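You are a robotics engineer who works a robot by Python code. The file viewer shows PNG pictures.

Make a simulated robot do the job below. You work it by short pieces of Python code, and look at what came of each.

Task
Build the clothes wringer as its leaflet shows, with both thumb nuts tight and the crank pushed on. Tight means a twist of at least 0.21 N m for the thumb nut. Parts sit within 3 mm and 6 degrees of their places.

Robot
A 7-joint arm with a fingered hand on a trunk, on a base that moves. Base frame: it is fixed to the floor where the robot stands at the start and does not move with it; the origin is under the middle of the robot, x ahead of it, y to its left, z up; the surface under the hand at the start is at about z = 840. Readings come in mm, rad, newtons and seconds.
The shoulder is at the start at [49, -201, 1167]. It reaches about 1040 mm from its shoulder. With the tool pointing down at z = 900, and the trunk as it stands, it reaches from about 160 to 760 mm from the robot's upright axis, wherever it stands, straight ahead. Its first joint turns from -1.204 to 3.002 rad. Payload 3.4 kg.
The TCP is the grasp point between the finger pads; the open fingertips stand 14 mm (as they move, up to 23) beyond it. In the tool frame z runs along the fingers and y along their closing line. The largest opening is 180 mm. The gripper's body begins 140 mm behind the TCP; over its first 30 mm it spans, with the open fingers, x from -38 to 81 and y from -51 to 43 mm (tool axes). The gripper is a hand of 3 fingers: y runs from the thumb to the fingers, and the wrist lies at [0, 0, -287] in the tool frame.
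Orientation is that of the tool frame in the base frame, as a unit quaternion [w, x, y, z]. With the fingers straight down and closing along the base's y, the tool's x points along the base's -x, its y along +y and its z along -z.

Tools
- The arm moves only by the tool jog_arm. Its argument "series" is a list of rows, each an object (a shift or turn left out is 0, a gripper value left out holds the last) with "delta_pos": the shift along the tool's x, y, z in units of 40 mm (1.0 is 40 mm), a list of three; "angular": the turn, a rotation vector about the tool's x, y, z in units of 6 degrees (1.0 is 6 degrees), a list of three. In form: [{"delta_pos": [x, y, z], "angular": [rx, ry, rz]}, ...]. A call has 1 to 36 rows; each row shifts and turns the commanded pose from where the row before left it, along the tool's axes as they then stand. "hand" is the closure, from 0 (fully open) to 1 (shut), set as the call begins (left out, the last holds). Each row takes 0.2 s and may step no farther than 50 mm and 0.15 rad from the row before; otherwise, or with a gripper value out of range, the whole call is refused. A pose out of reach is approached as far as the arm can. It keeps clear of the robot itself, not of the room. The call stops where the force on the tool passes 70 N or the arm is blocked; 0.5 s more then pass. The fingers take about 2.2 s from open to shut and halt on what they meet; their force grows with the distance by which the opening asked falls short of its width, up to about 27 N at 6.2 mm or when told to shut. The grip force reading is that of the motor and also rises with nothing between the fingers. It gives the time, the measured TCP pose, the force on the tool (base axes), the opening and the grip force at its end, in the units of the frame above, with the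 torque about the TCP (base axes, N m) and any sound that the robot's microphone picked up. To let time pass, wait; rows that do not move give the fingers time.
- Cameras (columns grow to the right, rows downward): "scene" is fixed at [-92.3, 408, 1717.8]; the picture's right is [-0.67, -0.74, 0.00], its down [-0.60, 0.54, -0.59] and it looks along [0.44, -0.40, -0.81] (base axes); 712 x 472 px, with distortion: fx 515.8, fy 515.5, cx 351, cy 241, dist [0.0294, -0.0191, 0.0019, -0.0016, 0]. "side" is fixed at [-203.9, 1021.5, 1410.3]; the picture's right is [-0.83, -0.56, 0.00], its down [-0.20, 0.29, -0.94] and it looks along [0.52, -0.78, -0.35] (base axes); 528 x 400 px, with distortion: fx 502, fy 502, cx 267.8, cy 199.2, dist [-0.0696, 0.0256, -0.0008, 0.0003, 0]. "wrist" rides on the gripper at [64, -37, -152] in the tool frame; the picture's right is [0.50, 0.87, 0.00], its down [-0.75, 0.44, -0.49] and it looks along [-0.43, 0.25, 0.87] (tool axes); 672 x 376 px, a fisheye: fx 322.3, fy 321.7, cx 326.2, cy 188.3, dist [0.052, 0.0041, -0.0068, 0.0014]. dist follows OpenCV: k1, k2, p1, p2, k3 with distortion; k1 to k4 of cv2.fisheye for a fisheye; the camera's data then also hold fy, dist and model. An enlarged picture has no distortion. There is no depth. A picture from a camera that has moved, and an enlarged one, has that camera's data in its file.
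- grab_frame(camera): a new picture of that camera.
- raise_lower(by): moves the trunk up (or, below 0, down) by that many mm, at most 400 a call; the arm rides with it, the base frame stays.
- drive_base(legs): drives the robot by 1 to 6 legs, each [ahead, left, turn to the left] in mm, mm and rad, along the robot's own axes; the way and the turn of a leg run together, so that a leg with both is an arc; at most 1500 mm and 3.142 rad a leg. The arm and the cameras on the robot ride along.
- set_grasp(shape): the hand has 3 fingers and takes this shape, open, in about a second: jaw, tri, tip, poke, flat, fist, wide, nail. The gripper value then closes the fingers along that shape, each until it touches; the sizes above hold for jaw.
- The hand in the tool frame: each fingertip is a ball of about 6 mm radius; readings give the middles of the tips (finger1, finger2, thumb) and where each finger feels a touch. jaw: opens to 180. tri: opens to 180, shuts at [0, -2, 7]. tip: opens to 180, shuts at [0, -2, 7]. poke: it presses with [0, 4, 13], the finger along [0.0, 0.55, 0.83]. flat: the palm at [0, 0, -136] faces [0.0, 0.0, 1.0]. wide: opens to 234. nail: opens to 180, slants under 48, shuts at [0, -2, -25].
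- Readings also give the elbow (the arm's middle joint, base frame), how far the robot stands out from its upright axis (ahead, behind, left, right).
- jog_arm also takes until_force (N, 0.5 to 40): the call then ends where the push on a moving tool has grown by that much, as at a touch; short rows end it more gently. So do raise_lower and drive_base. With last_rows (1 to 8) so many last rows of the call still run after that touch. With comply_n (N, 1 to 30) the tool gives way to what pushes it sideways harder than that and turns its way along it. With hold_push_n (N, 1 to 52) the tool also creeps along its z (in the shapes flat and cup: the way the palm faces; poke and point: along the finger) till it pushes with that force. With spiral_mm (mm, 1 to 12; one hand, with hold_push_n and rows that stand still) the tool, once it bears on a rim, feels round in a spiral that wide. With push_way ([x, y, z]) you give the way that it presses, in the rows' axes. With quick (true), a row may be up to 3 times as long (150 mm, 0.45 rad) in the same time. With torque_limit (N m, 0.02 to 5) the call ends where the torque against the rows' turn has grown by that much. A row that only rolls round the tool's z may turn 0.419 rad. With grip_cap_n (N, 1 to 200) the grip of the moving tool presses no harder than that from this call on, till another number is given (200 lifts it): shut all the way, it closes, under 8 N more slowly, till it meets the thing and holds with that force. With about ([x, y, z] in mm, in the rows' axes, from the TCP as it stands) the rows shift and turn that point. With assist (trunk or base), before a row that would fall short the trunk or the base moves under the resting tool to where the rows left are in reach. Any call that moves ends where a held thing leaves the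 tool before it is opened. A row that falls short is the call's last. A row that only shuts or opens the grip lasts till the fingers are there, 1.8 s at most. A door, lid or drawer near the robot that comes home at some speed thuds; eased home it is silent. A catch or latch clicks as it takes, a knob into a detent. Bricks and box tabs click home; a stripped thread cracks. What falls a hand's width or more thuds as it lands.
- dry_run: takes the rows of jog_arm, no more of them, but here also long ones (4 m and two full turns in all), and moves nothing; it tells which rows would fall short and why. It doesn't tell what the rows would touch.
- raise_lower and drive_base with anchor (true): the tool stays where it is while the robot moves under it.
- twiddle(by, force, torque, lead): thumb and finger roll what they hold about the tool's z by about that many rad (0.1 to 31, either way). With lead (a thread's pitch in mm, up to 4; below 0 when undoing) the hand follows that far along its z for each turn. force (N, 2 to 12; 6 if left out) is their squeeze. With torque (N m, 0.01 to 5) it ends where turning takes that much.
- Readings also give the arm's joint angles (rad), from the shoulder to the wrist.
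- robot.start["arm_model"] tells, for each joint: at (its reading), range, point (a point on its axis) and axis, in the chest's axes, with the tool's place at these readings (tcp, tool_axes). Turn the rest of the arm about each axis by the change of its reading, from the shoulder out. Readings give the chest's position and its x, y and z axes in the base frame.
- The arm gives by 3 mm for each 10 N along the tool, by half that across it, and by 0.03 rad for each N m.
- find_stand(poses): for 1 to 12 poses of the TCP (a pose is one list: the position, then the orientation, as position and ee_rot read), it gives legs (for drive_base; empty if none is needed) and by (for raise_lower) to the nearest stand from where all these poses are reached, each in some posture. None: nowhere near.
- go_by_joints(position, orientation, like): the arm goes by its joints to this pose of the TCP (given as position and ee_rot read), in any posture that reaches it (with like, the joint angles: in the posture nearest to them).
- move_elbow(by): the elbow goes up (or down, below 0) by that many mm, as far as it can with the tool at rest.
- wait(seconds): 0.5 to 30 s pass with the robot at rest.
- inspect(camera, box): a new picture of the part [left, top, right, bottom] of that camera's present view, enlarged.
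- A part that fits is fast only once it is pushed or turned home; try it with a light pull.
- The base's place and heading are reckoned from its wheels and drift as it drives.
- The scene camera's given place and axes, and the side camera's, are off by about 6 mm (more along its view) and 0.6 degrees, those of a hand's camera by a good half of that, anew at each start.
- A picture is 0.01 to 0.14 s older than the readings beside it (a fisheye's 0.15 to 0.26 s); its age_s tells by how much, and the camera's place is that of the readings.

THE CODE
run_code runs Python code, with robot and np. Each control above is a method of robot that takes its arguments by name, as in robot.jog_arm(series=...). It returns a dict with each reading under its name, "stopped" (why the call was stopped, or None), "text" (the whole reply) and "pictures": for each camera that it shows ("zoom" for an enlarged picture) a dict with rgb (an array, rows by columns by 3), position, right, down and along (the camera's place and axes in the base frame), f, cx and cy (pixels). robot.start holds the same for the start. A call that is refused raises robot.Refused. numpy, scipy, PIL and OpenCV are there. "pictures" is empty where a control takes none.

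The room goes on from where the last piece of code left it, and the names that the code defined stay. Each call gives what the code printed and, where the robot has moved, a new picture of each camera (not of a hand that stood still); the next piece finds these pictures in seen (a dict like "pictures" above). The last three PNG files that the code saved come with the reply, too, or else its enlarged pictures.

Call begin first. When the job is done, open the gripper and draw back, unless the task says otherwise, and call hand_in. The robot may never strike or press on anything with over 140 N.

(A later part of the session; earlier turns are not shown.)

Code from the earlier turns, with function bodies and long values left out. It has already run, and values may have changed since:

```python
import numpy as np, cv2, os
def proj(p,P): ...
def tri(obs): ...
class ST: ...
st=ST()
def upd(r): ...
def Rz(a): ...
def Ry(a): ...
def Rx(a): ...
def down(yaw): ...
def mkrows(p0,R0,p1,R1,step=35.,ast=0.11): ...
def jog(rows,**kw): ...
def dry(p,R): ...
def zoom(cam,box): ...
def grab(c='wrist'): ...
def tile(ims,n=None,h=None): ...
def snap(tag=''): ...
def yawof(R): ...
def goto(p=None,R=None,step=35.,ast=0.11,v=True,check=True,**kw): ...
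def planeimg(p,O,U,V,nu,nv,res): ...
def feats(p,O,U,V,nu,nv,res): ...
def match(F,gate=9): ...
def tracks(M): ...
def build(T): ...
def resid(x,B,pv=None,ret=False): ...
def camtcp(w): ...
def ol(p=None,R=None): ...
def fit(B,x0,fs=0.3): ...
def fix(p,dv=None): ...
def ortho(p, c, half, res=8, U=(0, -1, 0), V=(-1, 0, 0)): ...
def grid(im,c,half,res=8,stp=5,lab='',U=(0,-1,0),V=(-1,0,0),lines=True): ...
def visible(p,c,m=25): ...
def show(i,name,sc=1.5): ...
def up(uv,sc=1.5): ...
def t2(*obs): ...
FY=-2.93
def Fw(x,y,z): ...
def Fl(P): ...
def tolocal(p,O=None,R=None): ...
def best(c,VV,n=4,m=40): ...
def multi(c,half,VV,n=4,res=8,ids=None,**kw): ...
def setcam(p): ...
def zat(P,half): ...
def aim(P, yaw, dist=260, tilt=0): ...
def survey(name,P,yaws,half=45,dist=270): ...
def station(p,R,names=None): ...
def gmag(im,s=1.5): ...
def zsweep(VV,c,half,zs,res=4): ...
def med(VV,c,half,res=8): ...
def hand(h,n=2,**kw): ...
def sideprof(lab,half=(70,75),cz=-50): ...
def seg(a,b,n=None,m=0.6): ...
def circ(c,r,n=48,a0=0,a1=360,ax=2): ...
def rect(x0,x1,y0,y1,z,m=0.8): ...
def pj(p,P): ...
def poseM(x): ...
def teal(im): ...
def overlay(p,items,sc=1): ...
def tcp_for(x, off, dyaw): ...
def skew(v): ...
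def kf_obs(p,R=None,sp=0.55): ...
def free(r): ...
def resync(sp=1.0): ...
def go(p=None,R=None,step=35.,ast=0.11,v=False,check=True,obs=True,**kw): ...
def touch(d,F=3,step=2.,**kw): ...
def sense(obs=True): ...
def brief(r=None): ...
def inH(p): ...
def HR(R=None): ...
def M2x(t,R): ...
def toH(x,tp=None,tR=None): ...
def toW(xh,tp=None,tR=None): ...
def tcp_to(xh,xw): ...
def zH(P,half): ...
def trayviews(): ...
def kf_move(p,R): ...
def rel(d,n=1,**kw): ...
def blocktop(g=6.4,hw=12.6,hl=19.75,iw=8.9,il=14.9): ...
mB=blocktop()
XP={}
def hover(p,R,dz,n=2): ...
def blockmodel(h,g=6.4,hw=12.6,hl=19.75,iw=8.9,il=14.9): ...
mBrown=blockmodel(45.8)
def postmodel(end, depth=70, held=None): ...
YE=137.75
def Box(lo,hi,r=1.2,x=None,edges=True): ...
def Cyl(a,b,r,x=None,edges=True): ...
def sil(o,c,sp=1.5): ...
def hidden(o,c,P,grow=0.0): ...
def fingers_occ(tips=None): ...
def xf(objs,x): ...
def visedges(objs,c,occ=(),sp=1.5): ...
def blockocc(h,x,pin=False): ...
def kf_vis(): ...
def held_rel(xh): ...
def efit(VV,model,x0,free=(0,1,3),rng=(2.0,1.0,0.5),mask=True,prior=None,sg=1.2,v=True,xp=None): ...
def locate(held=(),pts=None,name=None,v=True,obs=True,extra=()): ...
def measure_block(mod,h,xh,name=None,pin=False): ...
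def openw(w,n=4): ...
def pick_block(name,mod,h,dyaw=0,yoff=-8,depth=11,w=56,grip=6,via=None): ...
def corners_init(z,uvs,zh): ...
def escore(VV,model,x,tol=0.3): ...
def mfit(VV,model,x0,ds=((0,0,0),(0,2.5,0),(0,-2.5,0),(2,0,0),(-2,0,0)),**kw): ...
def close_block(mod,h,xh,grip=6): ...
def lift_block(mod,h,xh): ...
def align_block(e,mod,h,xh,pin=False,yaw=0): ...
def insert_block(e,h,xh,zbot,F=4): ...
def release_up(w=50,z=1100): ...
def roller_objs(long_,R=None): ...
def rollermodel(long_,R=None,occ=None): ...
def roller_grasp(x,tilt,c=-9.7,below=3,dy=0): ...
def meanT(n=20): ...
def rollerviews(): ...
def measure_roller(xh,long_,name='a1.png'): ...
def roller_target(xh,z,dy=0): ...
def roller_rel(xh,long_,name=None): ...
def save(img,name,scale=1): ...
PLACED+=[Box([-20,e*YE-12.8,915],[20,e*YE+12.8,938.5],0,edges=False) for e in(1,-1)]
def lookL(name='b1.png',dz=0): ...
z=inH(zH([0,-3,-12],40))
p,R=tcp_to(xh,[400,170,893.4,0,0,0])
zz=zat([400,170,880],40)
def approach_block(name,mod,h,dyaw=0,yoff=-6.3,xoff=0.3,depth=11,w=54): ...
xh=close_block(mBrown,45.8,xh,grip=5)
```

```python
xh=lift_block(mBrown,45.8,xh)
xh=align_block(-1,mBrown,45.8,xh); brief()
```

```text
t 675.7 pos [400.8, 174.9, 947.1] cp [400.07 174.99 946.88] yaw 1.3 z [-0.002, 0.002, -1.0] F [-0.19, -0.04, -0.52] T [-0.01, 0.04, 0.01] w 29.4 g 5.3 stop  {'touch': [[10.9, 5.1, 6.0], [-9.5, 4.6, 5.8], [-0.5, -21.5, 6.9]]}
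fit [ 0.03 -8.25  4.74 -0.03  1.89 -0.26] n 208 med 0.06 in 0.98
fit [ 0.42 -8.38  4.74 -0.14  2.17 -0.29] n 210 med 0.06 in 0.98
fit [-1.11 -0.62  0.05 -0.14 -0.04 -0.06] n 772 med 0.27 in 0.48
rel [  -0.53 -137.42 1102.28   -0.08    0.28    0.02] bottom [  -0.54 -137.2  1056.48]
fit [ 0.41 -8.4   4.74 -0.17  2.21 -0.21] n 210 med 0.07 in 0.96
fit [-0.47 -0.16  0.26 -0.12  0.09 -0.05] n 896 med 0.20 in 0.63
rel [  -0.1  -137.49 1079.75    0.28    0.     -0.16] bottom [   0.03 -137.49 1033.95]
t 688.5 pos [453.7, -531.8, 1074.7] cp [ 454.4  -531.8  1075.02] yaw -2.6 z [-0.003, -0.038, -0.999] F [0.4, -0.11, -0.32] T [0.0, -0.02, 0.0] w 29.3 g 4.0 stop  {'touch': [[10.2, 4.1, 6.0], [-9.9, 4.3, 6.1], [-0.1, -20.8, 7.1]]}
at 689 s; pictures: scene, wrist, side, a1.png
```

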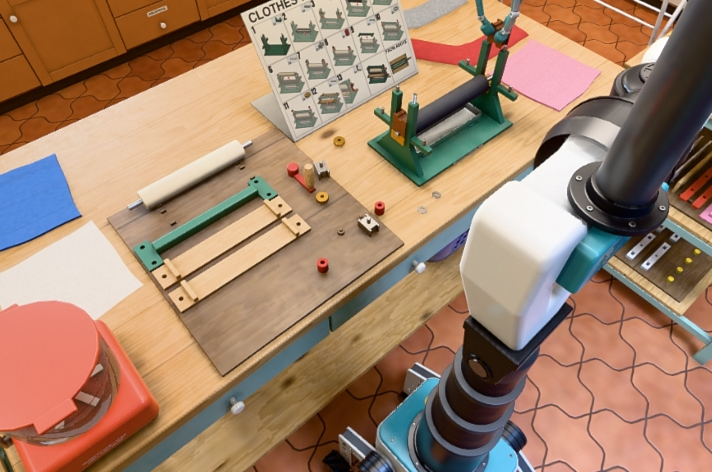

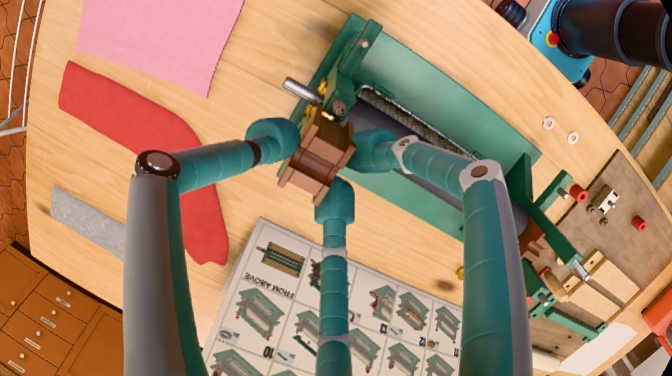

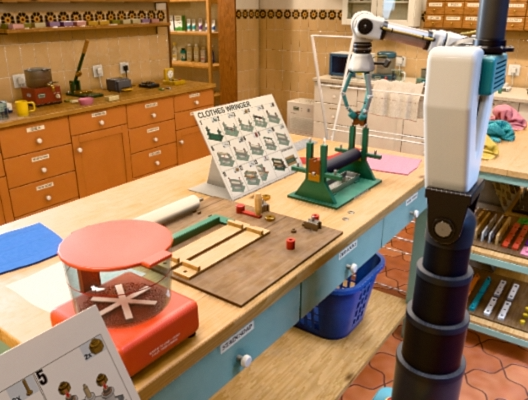

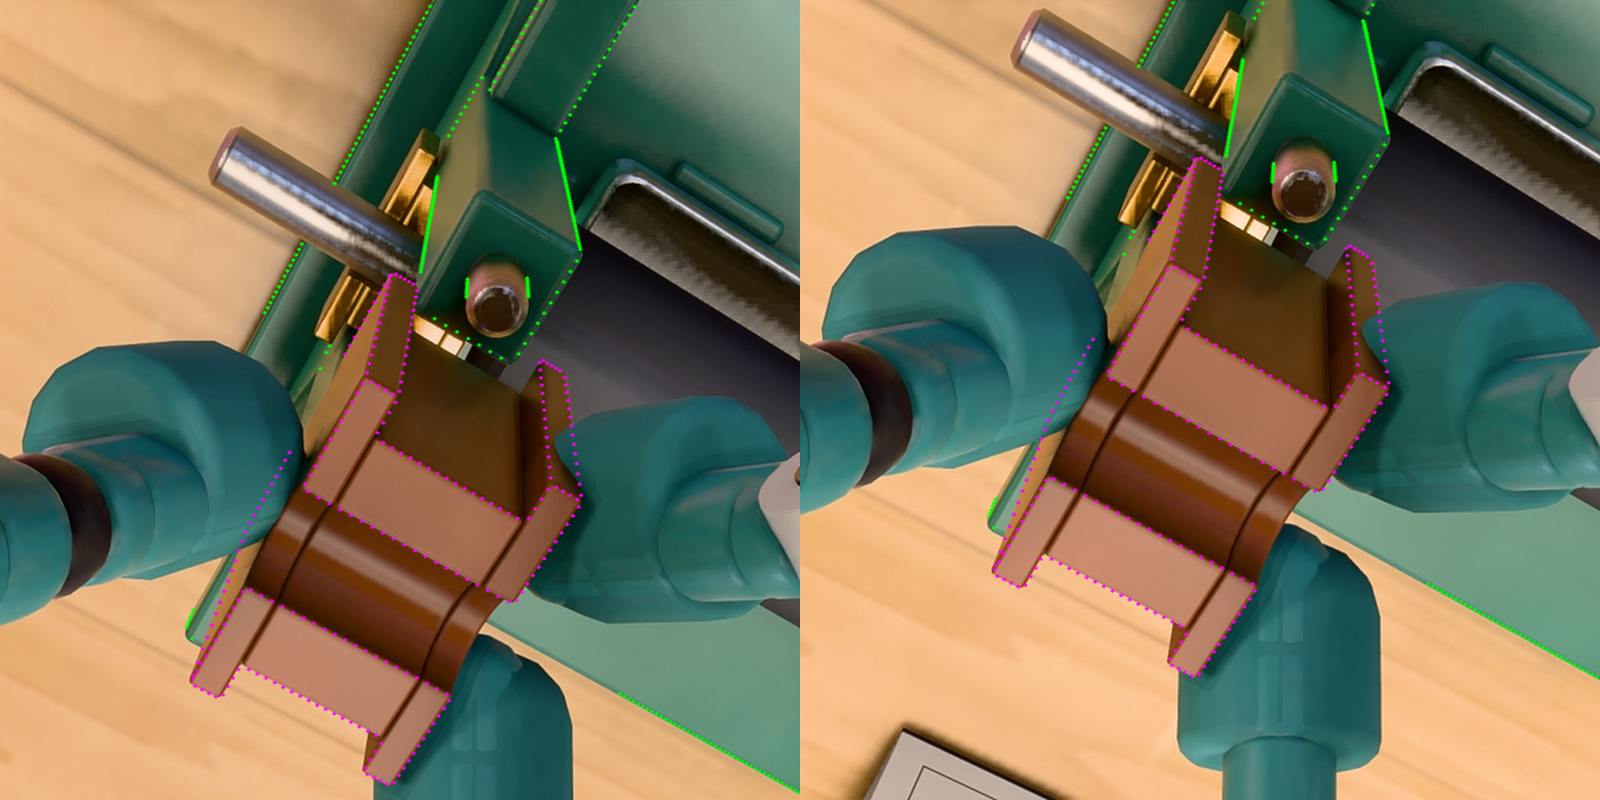

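```python
rel([0.2,0,0])
ok=insert_block(-1,45.8,xh,937.0)
def lookR(name='b1.png',dz=0):
    save(tile([zH([0,-7,-10],45)['rgb'],zoom('scene',[455,42+dz,515,102+dz])['rgb'],zoom('side',[333,122+dz,388,177+dz])['rgb']],3,500),name)
if ok: release_up(); PLACED.append(Box([-20,-YE-12.8,938],[20,-YE+12.8,984],0,edges=False))
lookR()
```

```text
t 691.7 pos [453.1, -532.6, 1061.3] cp [ 454.6  -531.8  1062.02] yaw -2.6 z [-0.003, -0.038, -0.999] F [-0.5, -0.6, -0.6] T [0.0, 0.01, -0.01] w 29.3 g 5.0 stop  {'touch': [[9.6, 3.9, 6.9], [-9.8, 4.1, 6.1], [0.0, -21.6, 7.4]]}
seat tcp [ 454.52 -532.05  977.74]
t 694.3 pos [454.5, -532.8, 1027.3] cp [ 454.52 -532.05 1027.02] yaw -2.6 z [-0.003, -0.038, -0.999] F [0.9, -0.3, -0.1] T [-0.03, -0.01, 0.02] w 28.9 g 5.0 stop  {'touch': [[9.9, 4.0, 6.5], [-10.1, 3.8, 5.3], [-0.4, -20.6, 7.5]]}
t 696.7 pos [455.2, -533.0, 991.0] cp [ 454.52 -532.05  992.1 ] yaw -2.6 z [-0.003, -0.038, -0.999] F [-0.3, 1.1, 0.0] T [-0.01, 0.0, 0.01] w 30.0 g 5.1 stop  {'touch': [[10.6, 4.5, 6.3], [-9.8, 4.1, 4.7], [-0.3, -20.2, 7.5]]}
t 697.8 pos [454.1, -532.0, 984.3] cp [ 454.52 -532.05  982.74] yaw -2.6 z [-0.003, -0.038, -0.999] F [0.5, 0.0, 0.0] T [0.0, 0.01, 0.03] w 30.0 g 5.4 stop  {'touch': [[10.4, 3.7, 5.8], [-9.6, 4.5, 4.4], [0.0, -23.0, 6.1]]}
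t 699.9 pos [453.5, -530.9, 974.1] cp [ 454.41 -532.03  973.18] yaw -2.6 z [-0.001, -0.038, -0.999] F [1.01, 0.24, 2.13] T [-0.02, -0.01, 0.0] w 31.3 g 5.4 stop  {'touch': [[9.6, 4.2, 4.7], [-9.4, 3.8, 5.1], [0.3, -21.5, 6.6]]}
height vs seat -3.232154570343482
at 705 s; pictures: scene, wrist, side, b1.png
```

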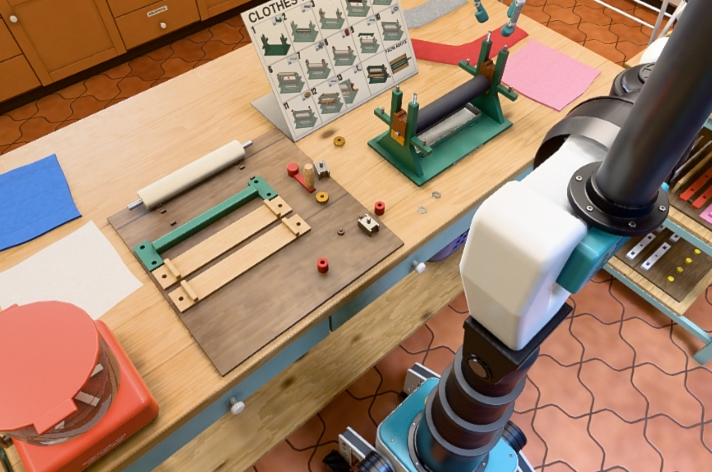

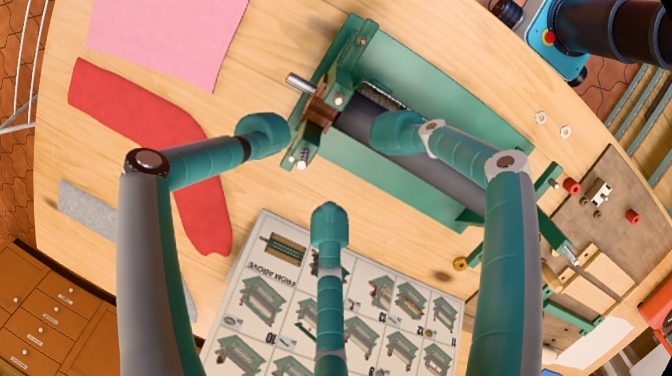

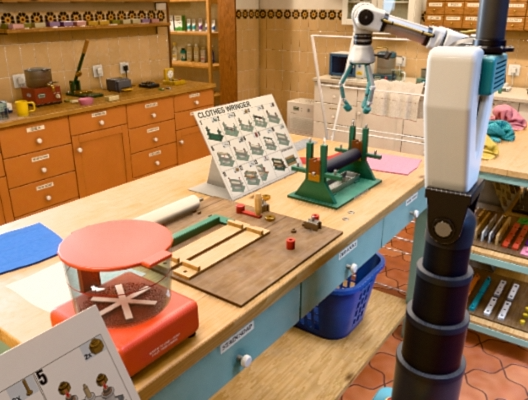

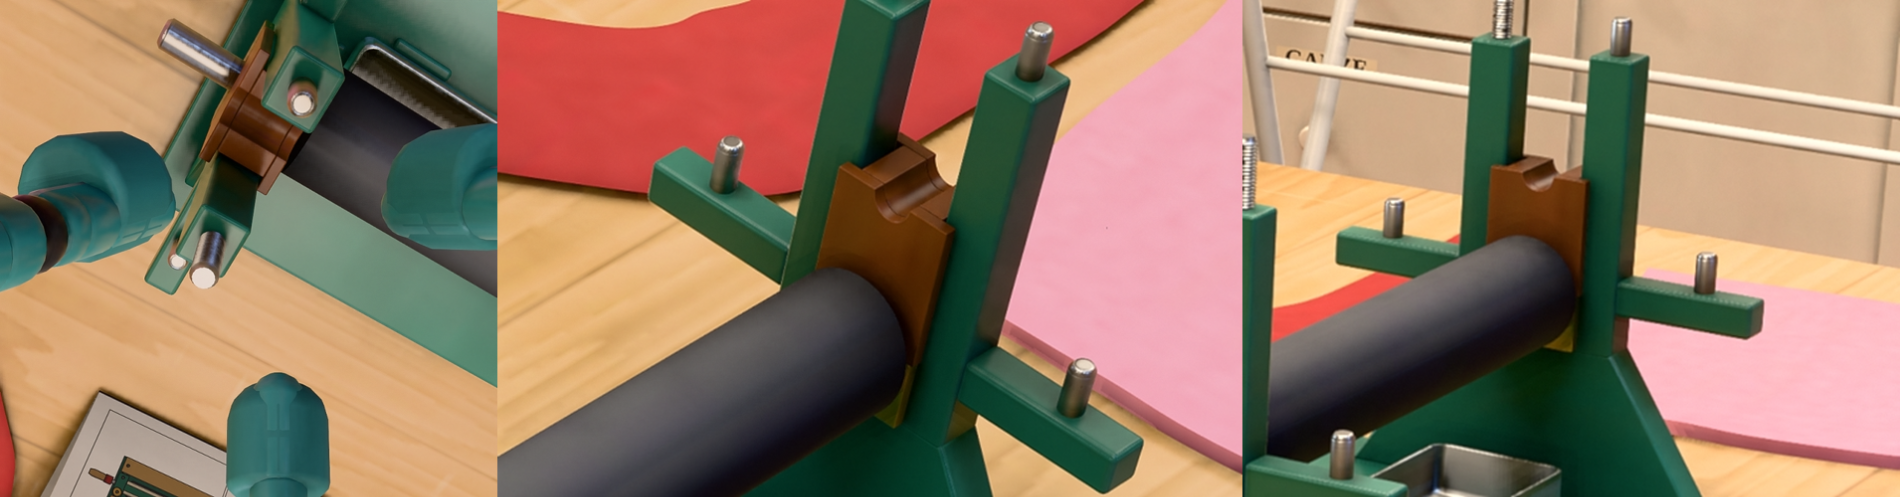

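```python
openw(130,6); BV={1:[],-1:[]}
for p_,y_ in (([455,-520,1090],-110),([465,-460,1090],-100),([470,-350,1090],50),([470,-290,1090],60)):
    go(p_,down(y_)); sense(); locate(v=False)
    for e in(1,-1):
        P=Fw(0,e*YE,983); uv=proj(st.w,P)
        if 185<uv[0]<475 and 28<uv[1]<275: BV[e].append(zat(P,36))
ims=[]
for e in(1,-1):
    x=efit(BV[e],mB,np.r_[Fw(0,e*YE,982.5),FY,0,0],free=(0,1,2,3),rng=(1.2,0.6,0.3),mask=False,prior=[2,2,1.5,2]); print(Fl(x[:3])); ims+=[overlay(q,[(mB,x)]) for q in BV[e]]
save(tile(ims,4,470),'b1.png')
go([480,-200,1100],down(-20)); go([540,30,1060],down(-80)); openw(76,6)
x=np.array([734,119.4,869.8,-2.2,0,0]); p,R=roller_grasp(x,14)
go(p+[-25,0,110],R); go(p-R[:,2]*45,R); sense()
VV=[zat([734-4,119-130,870],55),zat([734+2,119+70,870],55),zat([734,119,870],70)]
occ=xf(fingers_occ(),M2x(st.fp,HR(st.fR))); mR=rollermodel(False,occ=occ)
x=mfit(VV,mR,x,ds=((0,0,0),(2.5,0,0),(-2.5,0,0)),rng=(2,1,0.4)); XP['cream']=x
save(tile([overlay(q,[(mR,x)]) for q in VV],3,620),'a1.png')
```

```text
fit [ 468.03 -264.35  980.67   -2.9     0.      0.  ] n 277 med 0.07 in 0.98
[ -0.64 138.5  980.67]
fit [ 454.11 -541.03  980.3    -3.12    0.      0.  ] n 273 med 0.06 in 0.97
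[  -0.4  -138.53  980.3 ]
mfit [735.02 119.42 869.8   -2.16   0.     0.  ] score 4.8 in 0.95
at 733 s; pictures: scene, wrist, side, b1.png, a1.png
```

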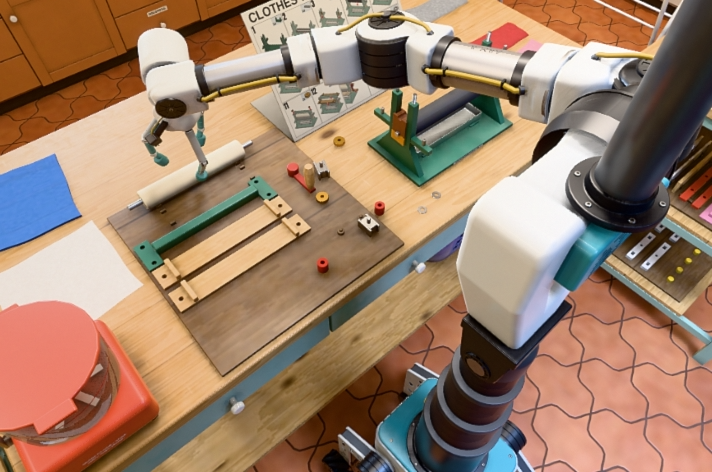

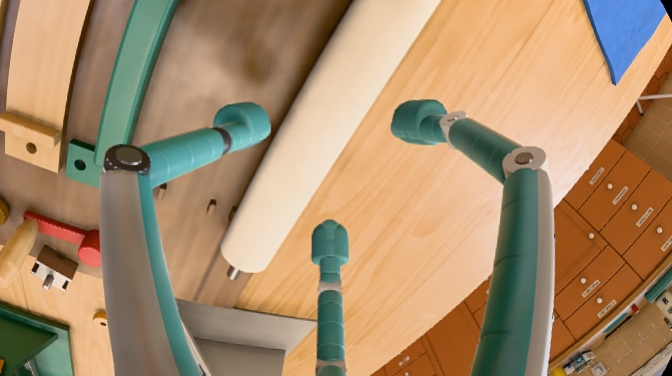

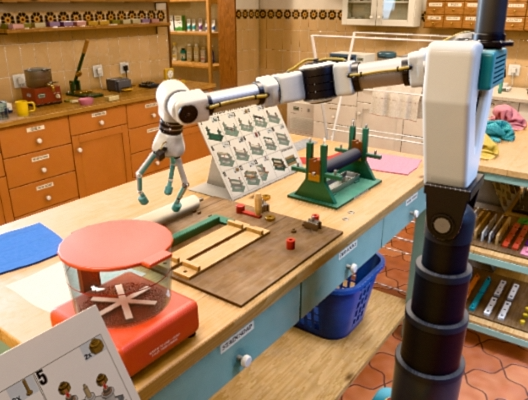

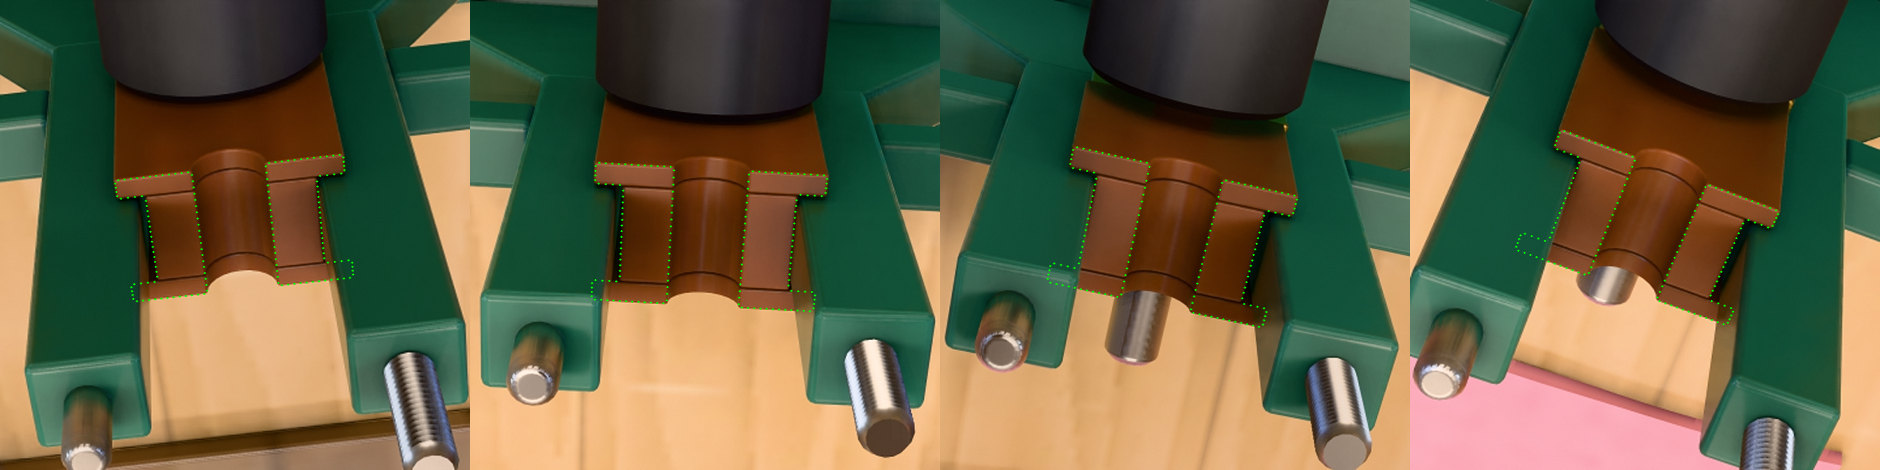

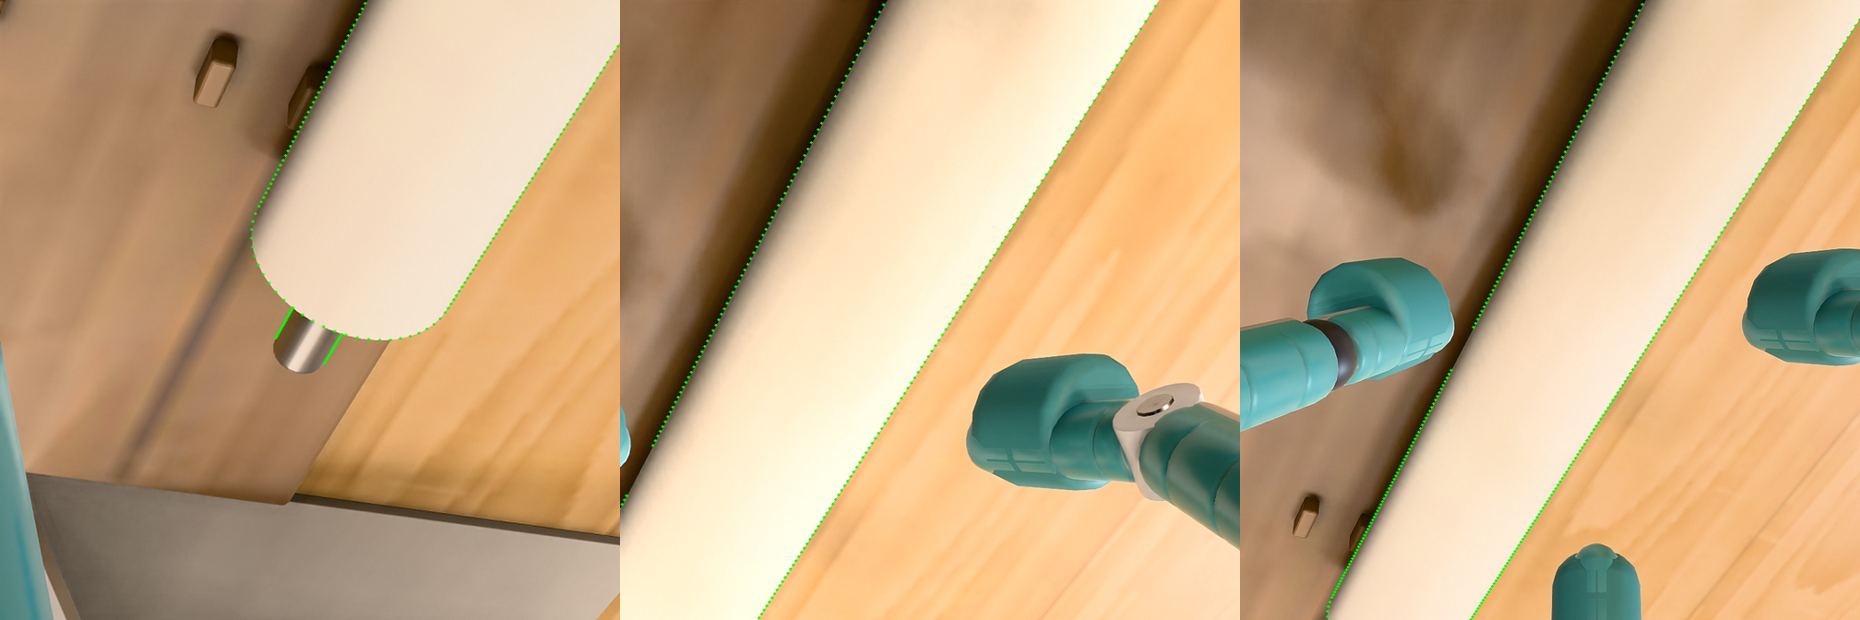

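```python
p,R=roller_grasp(x,14,c=-11,below=5)
go(p-R[:,2]*30,R); sense()
r=touch(p-st.cp,4,3); brief(); assert not r['stopped']
mR=rollermodel(False,occ=fingers_occ())
for it in range(3):
    sense(obs=False); VV=[inH(zH([135,-10,-4],55)),inH(zH([-60,-10,-4],50)),inH(zH([30,-10,-4],70))]
    xh=efit(VV,mR,toH(x),free=(0,1,2,3),rng=(2,1,0.4),prior=[2,3,.3,2])
    if abs(xh[0])<0.6: break
    rel(HR()@[xh[0],0,0])
hand(1,8,grip_cap_n=10); brief(); print(st.r['fingertips'])
r=rel([0,0,14],5); upd(robot.wait(seconds=2)); hand(1,4,grip_cap_n=16); upd(robot.wait(seconds=1)); sense(obs=False); brief(); print(st.r['fingertips'])
yy=(st.r['fingertips'][2][1]+(st.r['fingertips'][0][1]+st.r['fingertips'][1][1])/2)/2
VV=rollerviews(); mR=rollermodel(False,occ=fingers_occ()); xh=mfit(VV,mR,[0,yy,-1.5,90,0,13.8],ds=((0,0,0),(2.5,0,0),(-2.5,0,0),(0,0,1.5),(0,0,-1.5)),free=(0,1,2,3,4),rng=(2,1,0.4),prior=[2,3,2,2,2]); print(toW(xh))
save(tile([overlay(q,[(mR,xh)]) for q in VV],3,620),'a1.png')
```

```text
t 737.9 pos [744.6, 120.2, 874.7] cp [745.2  119.04 874.4 ] yaw -92.0 z [0.241, -0.01, -0.97] F [-0.5, 0.5, 0.1] T [-0.01, 0.04, 0.02] w 75.9 g 0.0 stop  {}
fit [  2.68 -10.56  -1.8   89.86  -0.03  14.02] n 590 med 0.03 in 0.99
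fit [ -0.03 -10.2   -2.28  89.86   0.    14.  ] n 592 med 0.03 in 0.98
t 742.3 pos [746.4, 116.9, 874.5] cp [745.1  116.35 874.4 ] yaw -92.2 z [0.244, -0.01, -0.97] F [1.63, -0.03, 0.03] T [0.0, -0.03, -0.01] w 45.0 g 0.1 stop  {'touch': [[17.8, 7.7, 5.7], [-19.2, 8.0, 5.2], [0.7, -34.0, 7.0]]}
[[17.0, 12.0, 9.5], [-18.1, 12.5, 7.9], [-0.6, -39.0, 7.4]]
t 748.3 pos [744.9, 115.9, 887.5] cp [745.1  116.35 888.4 ] yaw -92.3 z [0.24, -0.012, -0.971] F [2.42, -1.88, -2.34] T [0.01, -0.02, -0.06] w 40.4 g 16.0 stop  {'touch': [[3.7, 6.1, 6.0], [-2.2, 5.8, 5.8], [-1.0, -40.0, 6.2]]}
[[6.0, 7.3, 3.5], [-2.5, 7.8, 7.6], [-1.1, -42.1, 6.7]]
mfit [ -2.02 -16.91  -9.48  90.01   0.38  13.8 ] score 4.6 in 0.99
[731.2  118.3  873.67  -2.13   0.21  -0.19]
at 748 s; pictures: scene, wrist, side, a1.png
```

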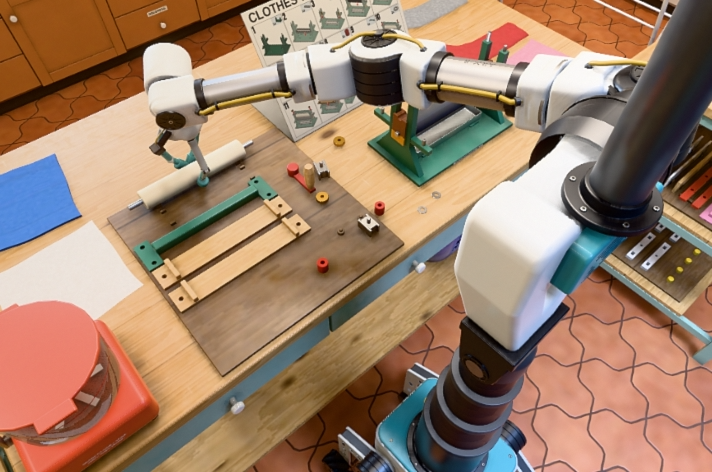

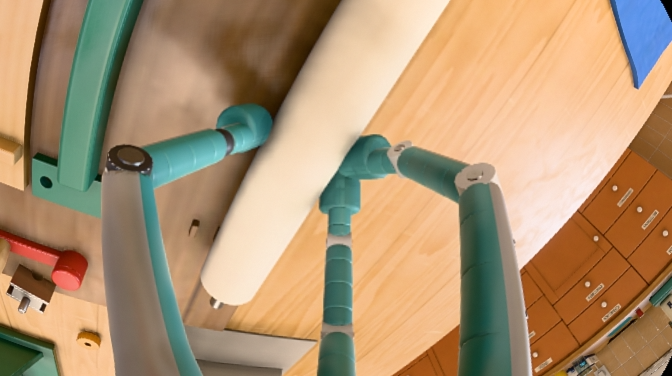

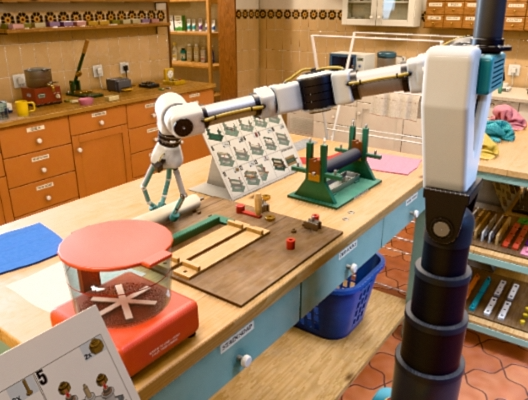

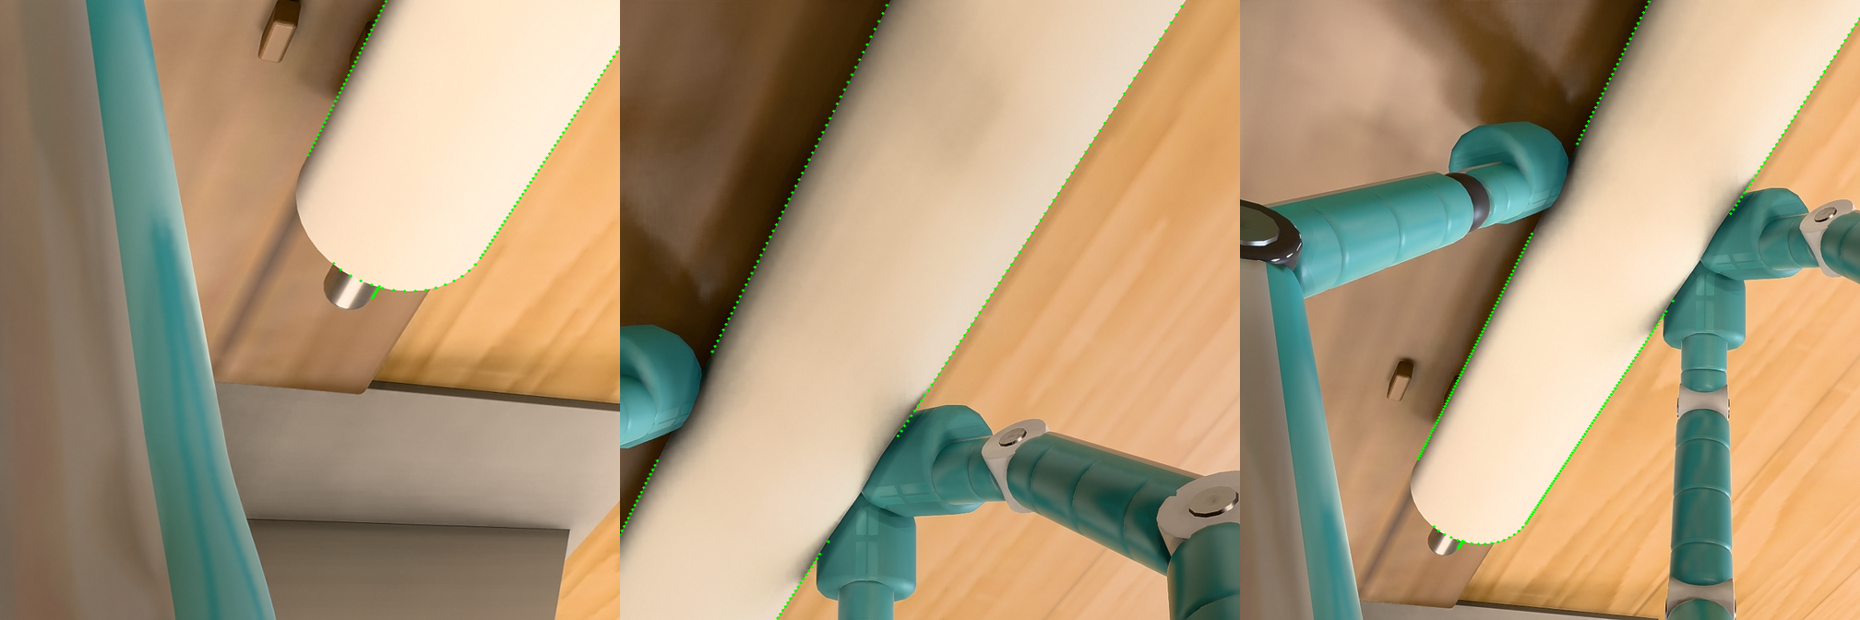

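```python
r=rel([0,0,-5],4); brief()
openw(88,6); upd(robot.wait(seconds=2)); brief()
st.P[:3,:3]+=np.eye(3)*2; sense()
def tabview(): return [inH(zH([135,-12,-8],55)),inH(zH([-60,-12,-8],50)),inH(zH([30,-12,-8],70))]
mR=rollermodel(False,occ=fingers_occ()); VV=tabview()
xh=mfit(VV,mR,toH(x),ds=((0,0,0),(3,0,0),(-3,0,0)),free=(0,1,2,3),rng=(2,1,0.4),prior=[2,3,.3,2]); x=toW(xh); print(x)
p,R=roller_grasp(x,14,c=-13.5,below=5); p+=st.cp-st.fp
go(st.cp+(p-st.cp)*[1,1,0]+[-2,0,0],R,obs=False); r=touch(p-st.cp,4,2); brief()
sense(obs=False); VV=tabview(); xh=efit(VV,mR,toH(x),free=(0,1,2,3),rng=(2,1,0.4),prior=[2,3,.3,2])
if abs(xh[0])>0.6: rel(HR()@[xh[0],0,0])
hand(1,8,grip_cap_n=12); brief()
for i in range(6):
    upd(robot.wait(seconds=0.6)); fy=np.dot(st.r['mean force'],st.cR[:,1]); print(st.r['fingertips'],st.r['finger_force'],'Fy %.1f'%fy)
    if fy>1.2: rel(np.array([1,0,0])*min(2.5,fy*0.8))
    elif st.r['finger_force']>10: break
sense(obs=False); brief()
```

```text
t 749.4 pos [744.3, 116.6, 884.8] cp [745.1  116.35 883.4 ] yaw -92.3 z [0.238, -0.01, -0.971] F [1.9, -3.0, 2.9] T [-0.01, 0.14, -0.03] w 40.4 g 15.8 stop  {'touch': [[4.3, 7.0, 5.7], [-2.2, 5.9, 5.9], [0.2, -37.6, 6.1]]}
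t 754.4 pos [744.7, 117.0, 885.1] cp [745.1  116.35 883.4 ] yaw -92.1 z [0.241, -0.01, -0.97] F [0.02, 0.12, 0.11] T [0.01, 0.02, 0.01] w 88.8 g 0.1 stop  {}
mfit [ -2.04 -14.6  -12.8   89.92  -0.04  13.96] score 4.9 in 0.95
[734.07 118.93 869.35  -2.19   0.01   0.  ]
t 757.1 pos [745.5, 120.4, 874.4] cp [747.01 118.06 874.52] yaw -91.9 z [0.241, -0.01, -0.97] F [0.0, -0.7, 2.5] T [-0.03, 0.18, 0.03] w 87.7 g 0.1 stop  {'touch': [None, None, [-0.4, -52.5, 14.4]]}
fit [  1.92 -11.8   -2.29  89.88   0.    13.81] n 629 med 0.02 in 0.98
t 762.1 pos [748.2, 118.0, 874.8] cp [746.94 116.14 874.52] yaw -92.0 z [0.245, -0.009, -0.969] F [1.35, 0.14, 1.38] T [-0.01, 0.0, 0.02] w 33.8 g 0.1 stop  {'touch': [[11.1, 5.8, 9.4], [-12.1, 4.3, 9.5], [-0.6, -39.1, 10.2]]}
[[4.2, 9.3, 7.4], [-6.5, 8.9, 7.5], [-0.4, -37.5, 6.7]] 12.3 Fy 6.0
[[4.2, 9.3, 7.4], [-5.2, 9.3, 7.8], [0.6, -39.1, 7.1]] 12.2 Fy 2.8
[[5.6, 7.3, 8.2], [-5.0, 7.7, 8.1], [0.7, -40.2, 6.6]] 11.4 Fy -0.1
t 765.6 pos [750.7, 118.2, 871.5] cp [751.65 116.14 874.52] yaw -92.1 z [0.239, -0.007, -0.971] F [-0.39, -0.5, 0.05] T [0.01, 0.14, -0.01] w 34.3 g 11.9 stop  {'touch': [[2.7, 5.1, 6.9], [-2.5, 4.6, 7.0], [0.7, -38.2, 7.0]]}
at 766 s; pictures: scene, wrist, side, 1349_zoom.png, 1350_zoom.png, 1351_zoom.png
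```

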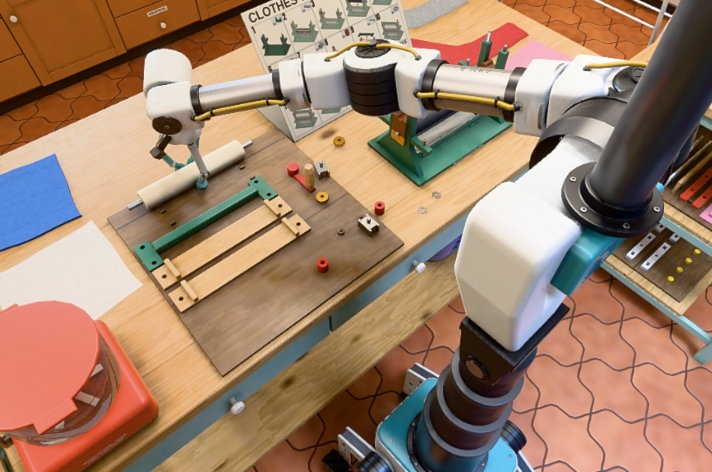

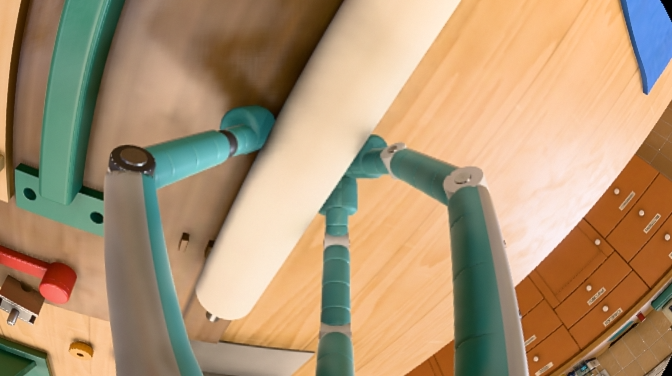

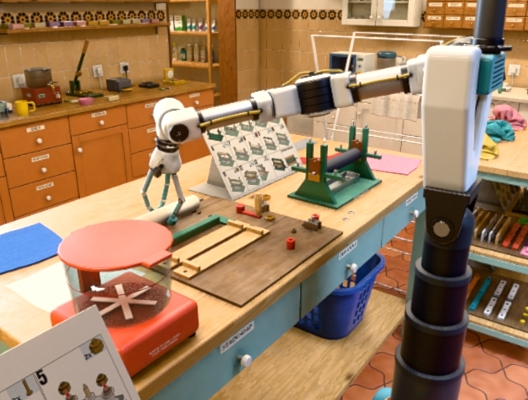

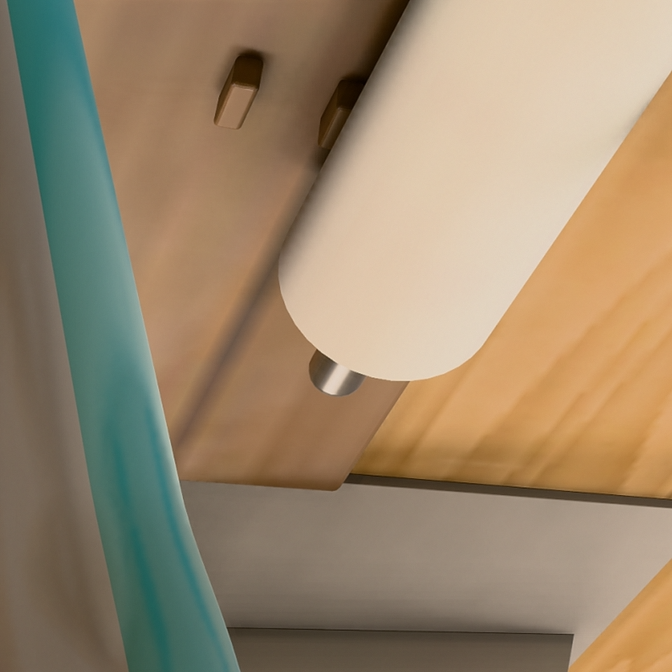

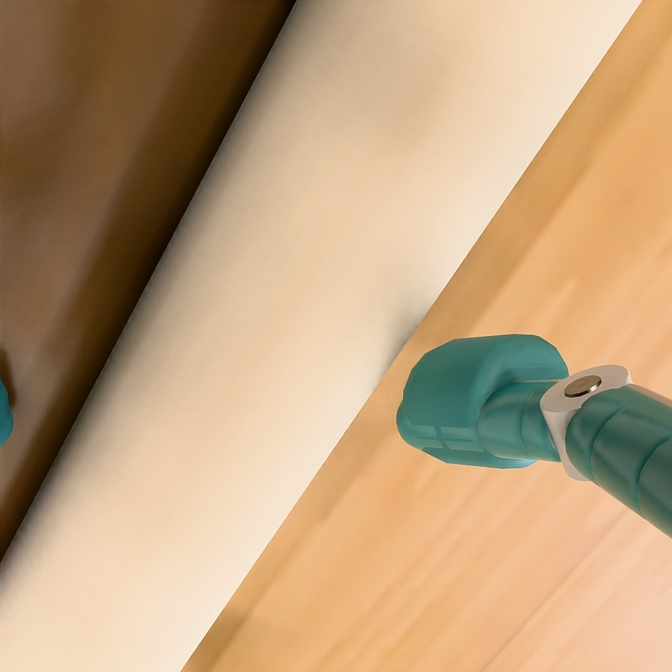

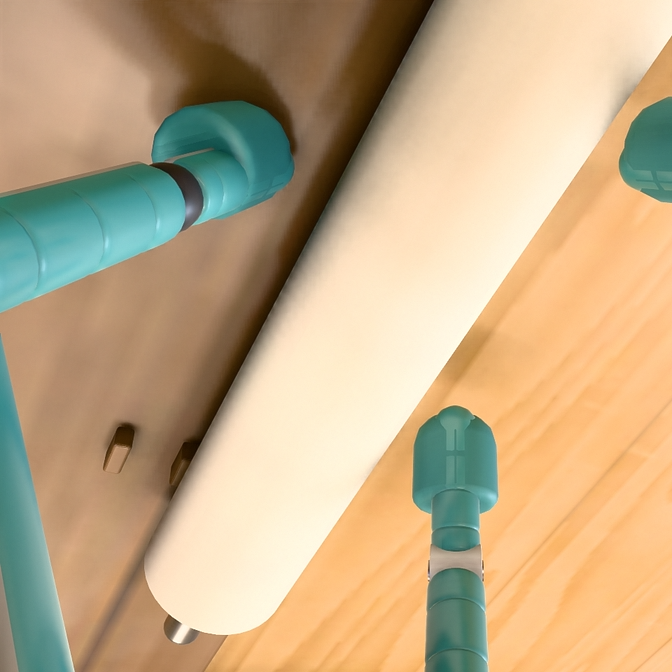

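```python
hand(1,4,grip_cap_n=16); upd(robot.wait(seconds=1)); brief()
r=rel([0,0,18],6); upd(robot.wait(seconds=1.5)); sense(obs=False); brief(); print(st.r['fingertips'])
yy=(st.r['fingertips'][2][1]+(st.r['fingertips'][0][1]+st.r['fingertips'][1][1])/2)/2
VV=rollerviews(); mR=rollermodel(False,occ=fingers_occ()); xh=mfit(VV,mR,[0,yy,1,90,0,13.8],ds=((0,0,0),(2.5,0,0),(-2.5,0,0),(0,0,1.5),(0,0,-1.5)),free=(0,1,2,3,4),rng=(2,1,0.4),prior=[2,3,2,2,2]); print(toW(xh))
save(tile([overlay(q,[(mR,xh)]) for q in VV],3,620),'a1.png')
```

```text
t 767.4 pos [750.7, 118.2, 871.4] cp [751.65 116.14 874.52] yaw -92.1 z [0.239, -0.007, -0.971] F [-0.16, -0.57, 0.17] T [0.0, 0.09, 0.05] w 33.5 g 15.7 stop  {'touch': [[3.0, 5.0, 7.0], [-2.2, 4.7, 7.4], [0.3, -37.6, 6.3]]}
t 771.7 pos [750.3, 117.0, 891.1] cp [751.65 116.14 892.52] yaw -92.2 z [0.244, -0.01, -0.97] F [-0.21, 0.15, -6.85] T [0.0, -0.11, 0.0] w 33.6 g 16.4 stop  {'touch': [[1.3, 4.0, 7.0], [-3.4, 4.3, 7.3], [1.0, -37.7, 3.7]]}
[[5.0, 7.1, 8.5], [-4.2, 7.2, 6.9], [0.7, -40.2, 6.6]]
mfit [ -0.06 -16.4    1.79  89.46  -1.23  13.8 ] score 4.7 in 1.00
[733.48 118.04 888.46  -2.91  -1.07  -0.34]
at 772 s; pictures: scene, wrist, side, a1.png
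```

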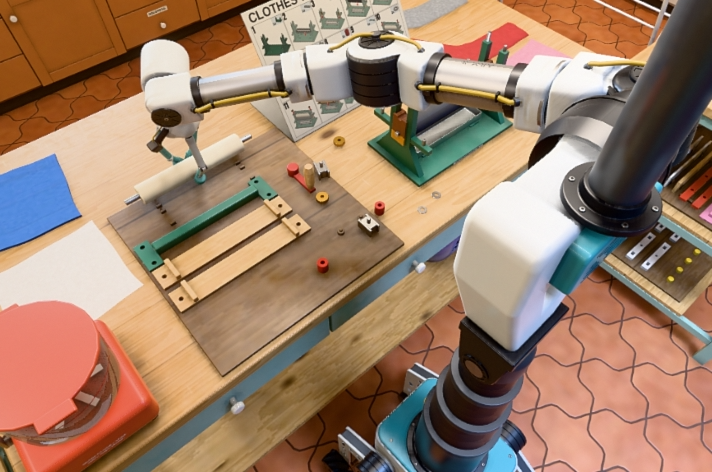

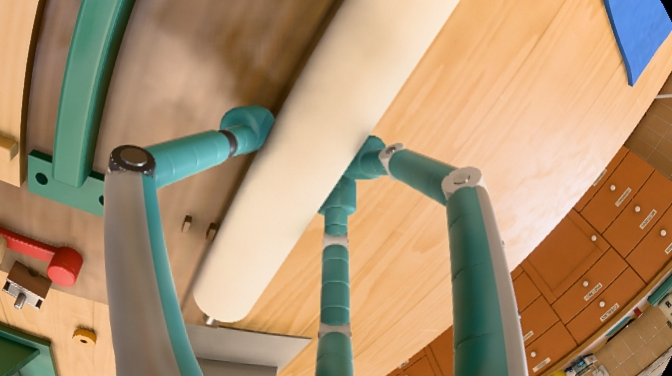

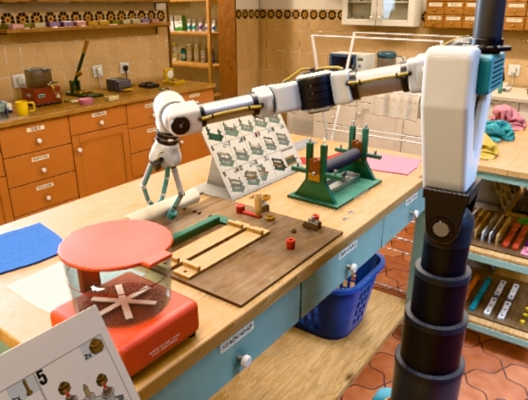

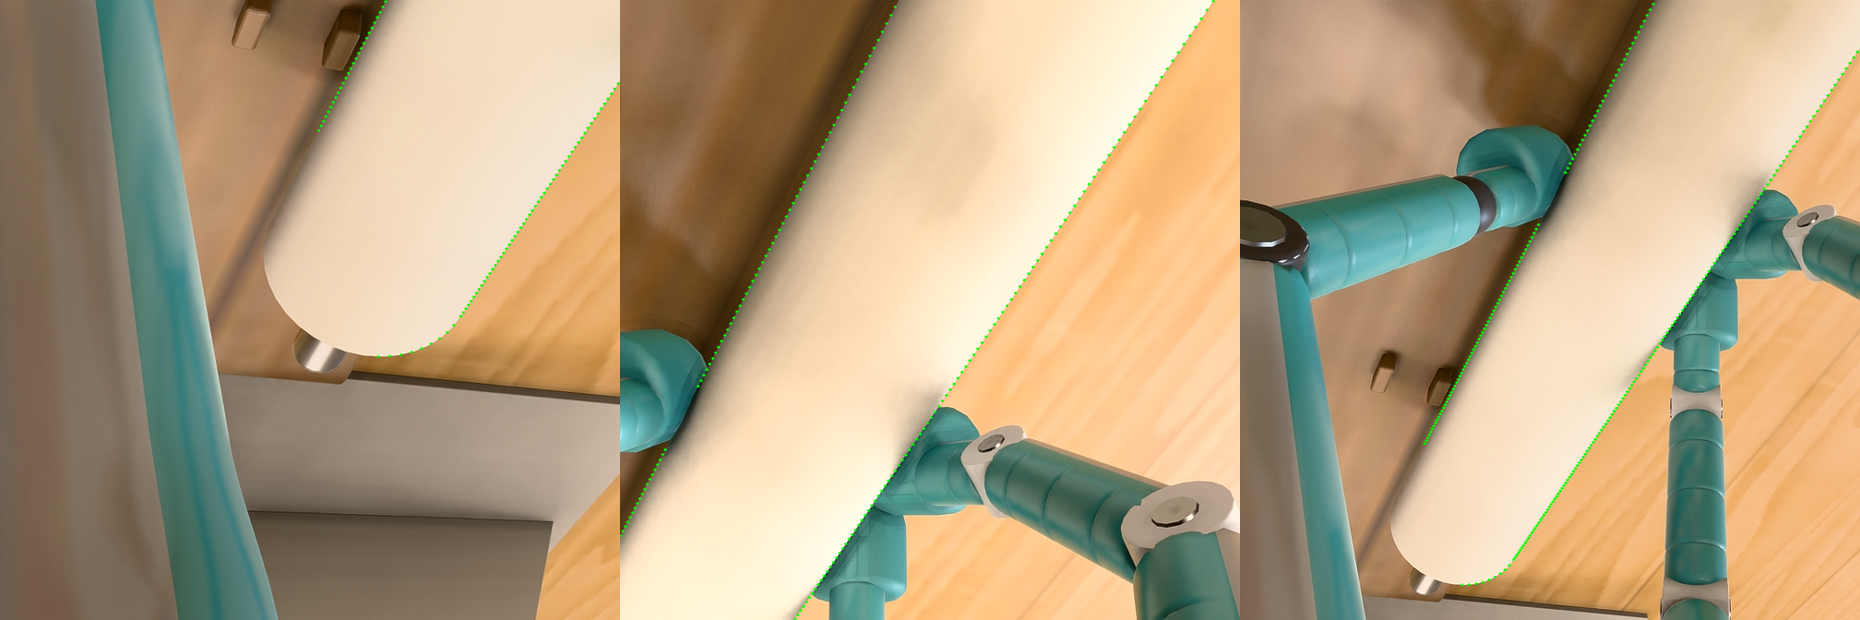

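```python
st.load=np.array([0,0,-6.7]); st.P[:3,:3]+=np.eye(3)*4
go(st.cp+[-5,0,30],step=5); go([600,120,960],down(-92.4),step=10,ast=0.03); xh=measure_roller(xh,False,None); brief()
ZC=981.0
p,R=roller_target(xh,ZC); print(p,yawof(R),R[:,2])
go([520,120,1100],step=15); go([p[0],p[1],1100],R,step=15); go([p[0],p[1],1080],R,step=10)
xh=roller_rel(xh,False); p,R=roller_target(xh,ZC)
go([p[0],p[1],1075],R,obs=False); r=touch([0,0,p[2]+30-st.cp[2]],4,5); brief()
xh=roller_rel(xh,False,'a1.png')
```

```text
fit [ -0.5  -16.29   2.33  89.52  -3.96  13.8 ] n 554 med 0.02 in 0.99
world [583.64 122.55 962.2   -2.76  -3.91  13.82]
t 778.4 pos [599.8, 121.7, 959.5] cp [599.91 121.24 959.88] yaw -92.3 z [0.0, 0.0, -1.0] F [0.11, 0.63, -6.6] T [-0.04, -0.11, 0.01] w 33.5 g 16.0 stop  {'touch': [[1.9, 5.7, 7.3], [-1.8, 5.1, 6.9], [0.0, -37.7, 2.7]]}
[ 477.85 -403.74  978.65] -92.44840630600812 [ 0.    0.07 -1.  ]
fit [  0.04 -16.46   5.6   89.56  -5.33  13.8 ] n 375 med 0.03 in 0.91
world [ 460.44 -402.33 1084.62   -2.61   -1.28   13.89]
fit [ 0.01  0.31  0.05  0.02 -0.12  0.  ] n 428 med 0.15 in 0.64
left [  -2.11  123.5  1081.88] right [  -0.87 -122.84 1087.41]
t 795.3 pos [478.0, -403.5, 1004.8] cp [ 478.07 -402.86 1005.44] yaw -92.8 z [0.002, 0.093, -0.996] F [0.1, 0.8, -6.3] T [0.0, -0.08, -0.03] w 33.0 g 16.3 stop  {'touch': [None, None, [0.3, -37.7, 2.0]]}
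fit [ -0.4  -16.5    3.86  89.72 -14.    13.8 ] n 520 med 0.03 in 0.97
world [ 461.33 -402.61 1008.79   -2.97   -8.68   13.98]
fit [ 0.66  0.49  0.03 -0.02 -0.06 -0.03] n 592 med 0.10 in 0.69
left [ -0.68 122.53 990.31] right [  -0.86 -121.07 1027.36]
at 796 s; pictures: scene, wrist, side, a1.png
```

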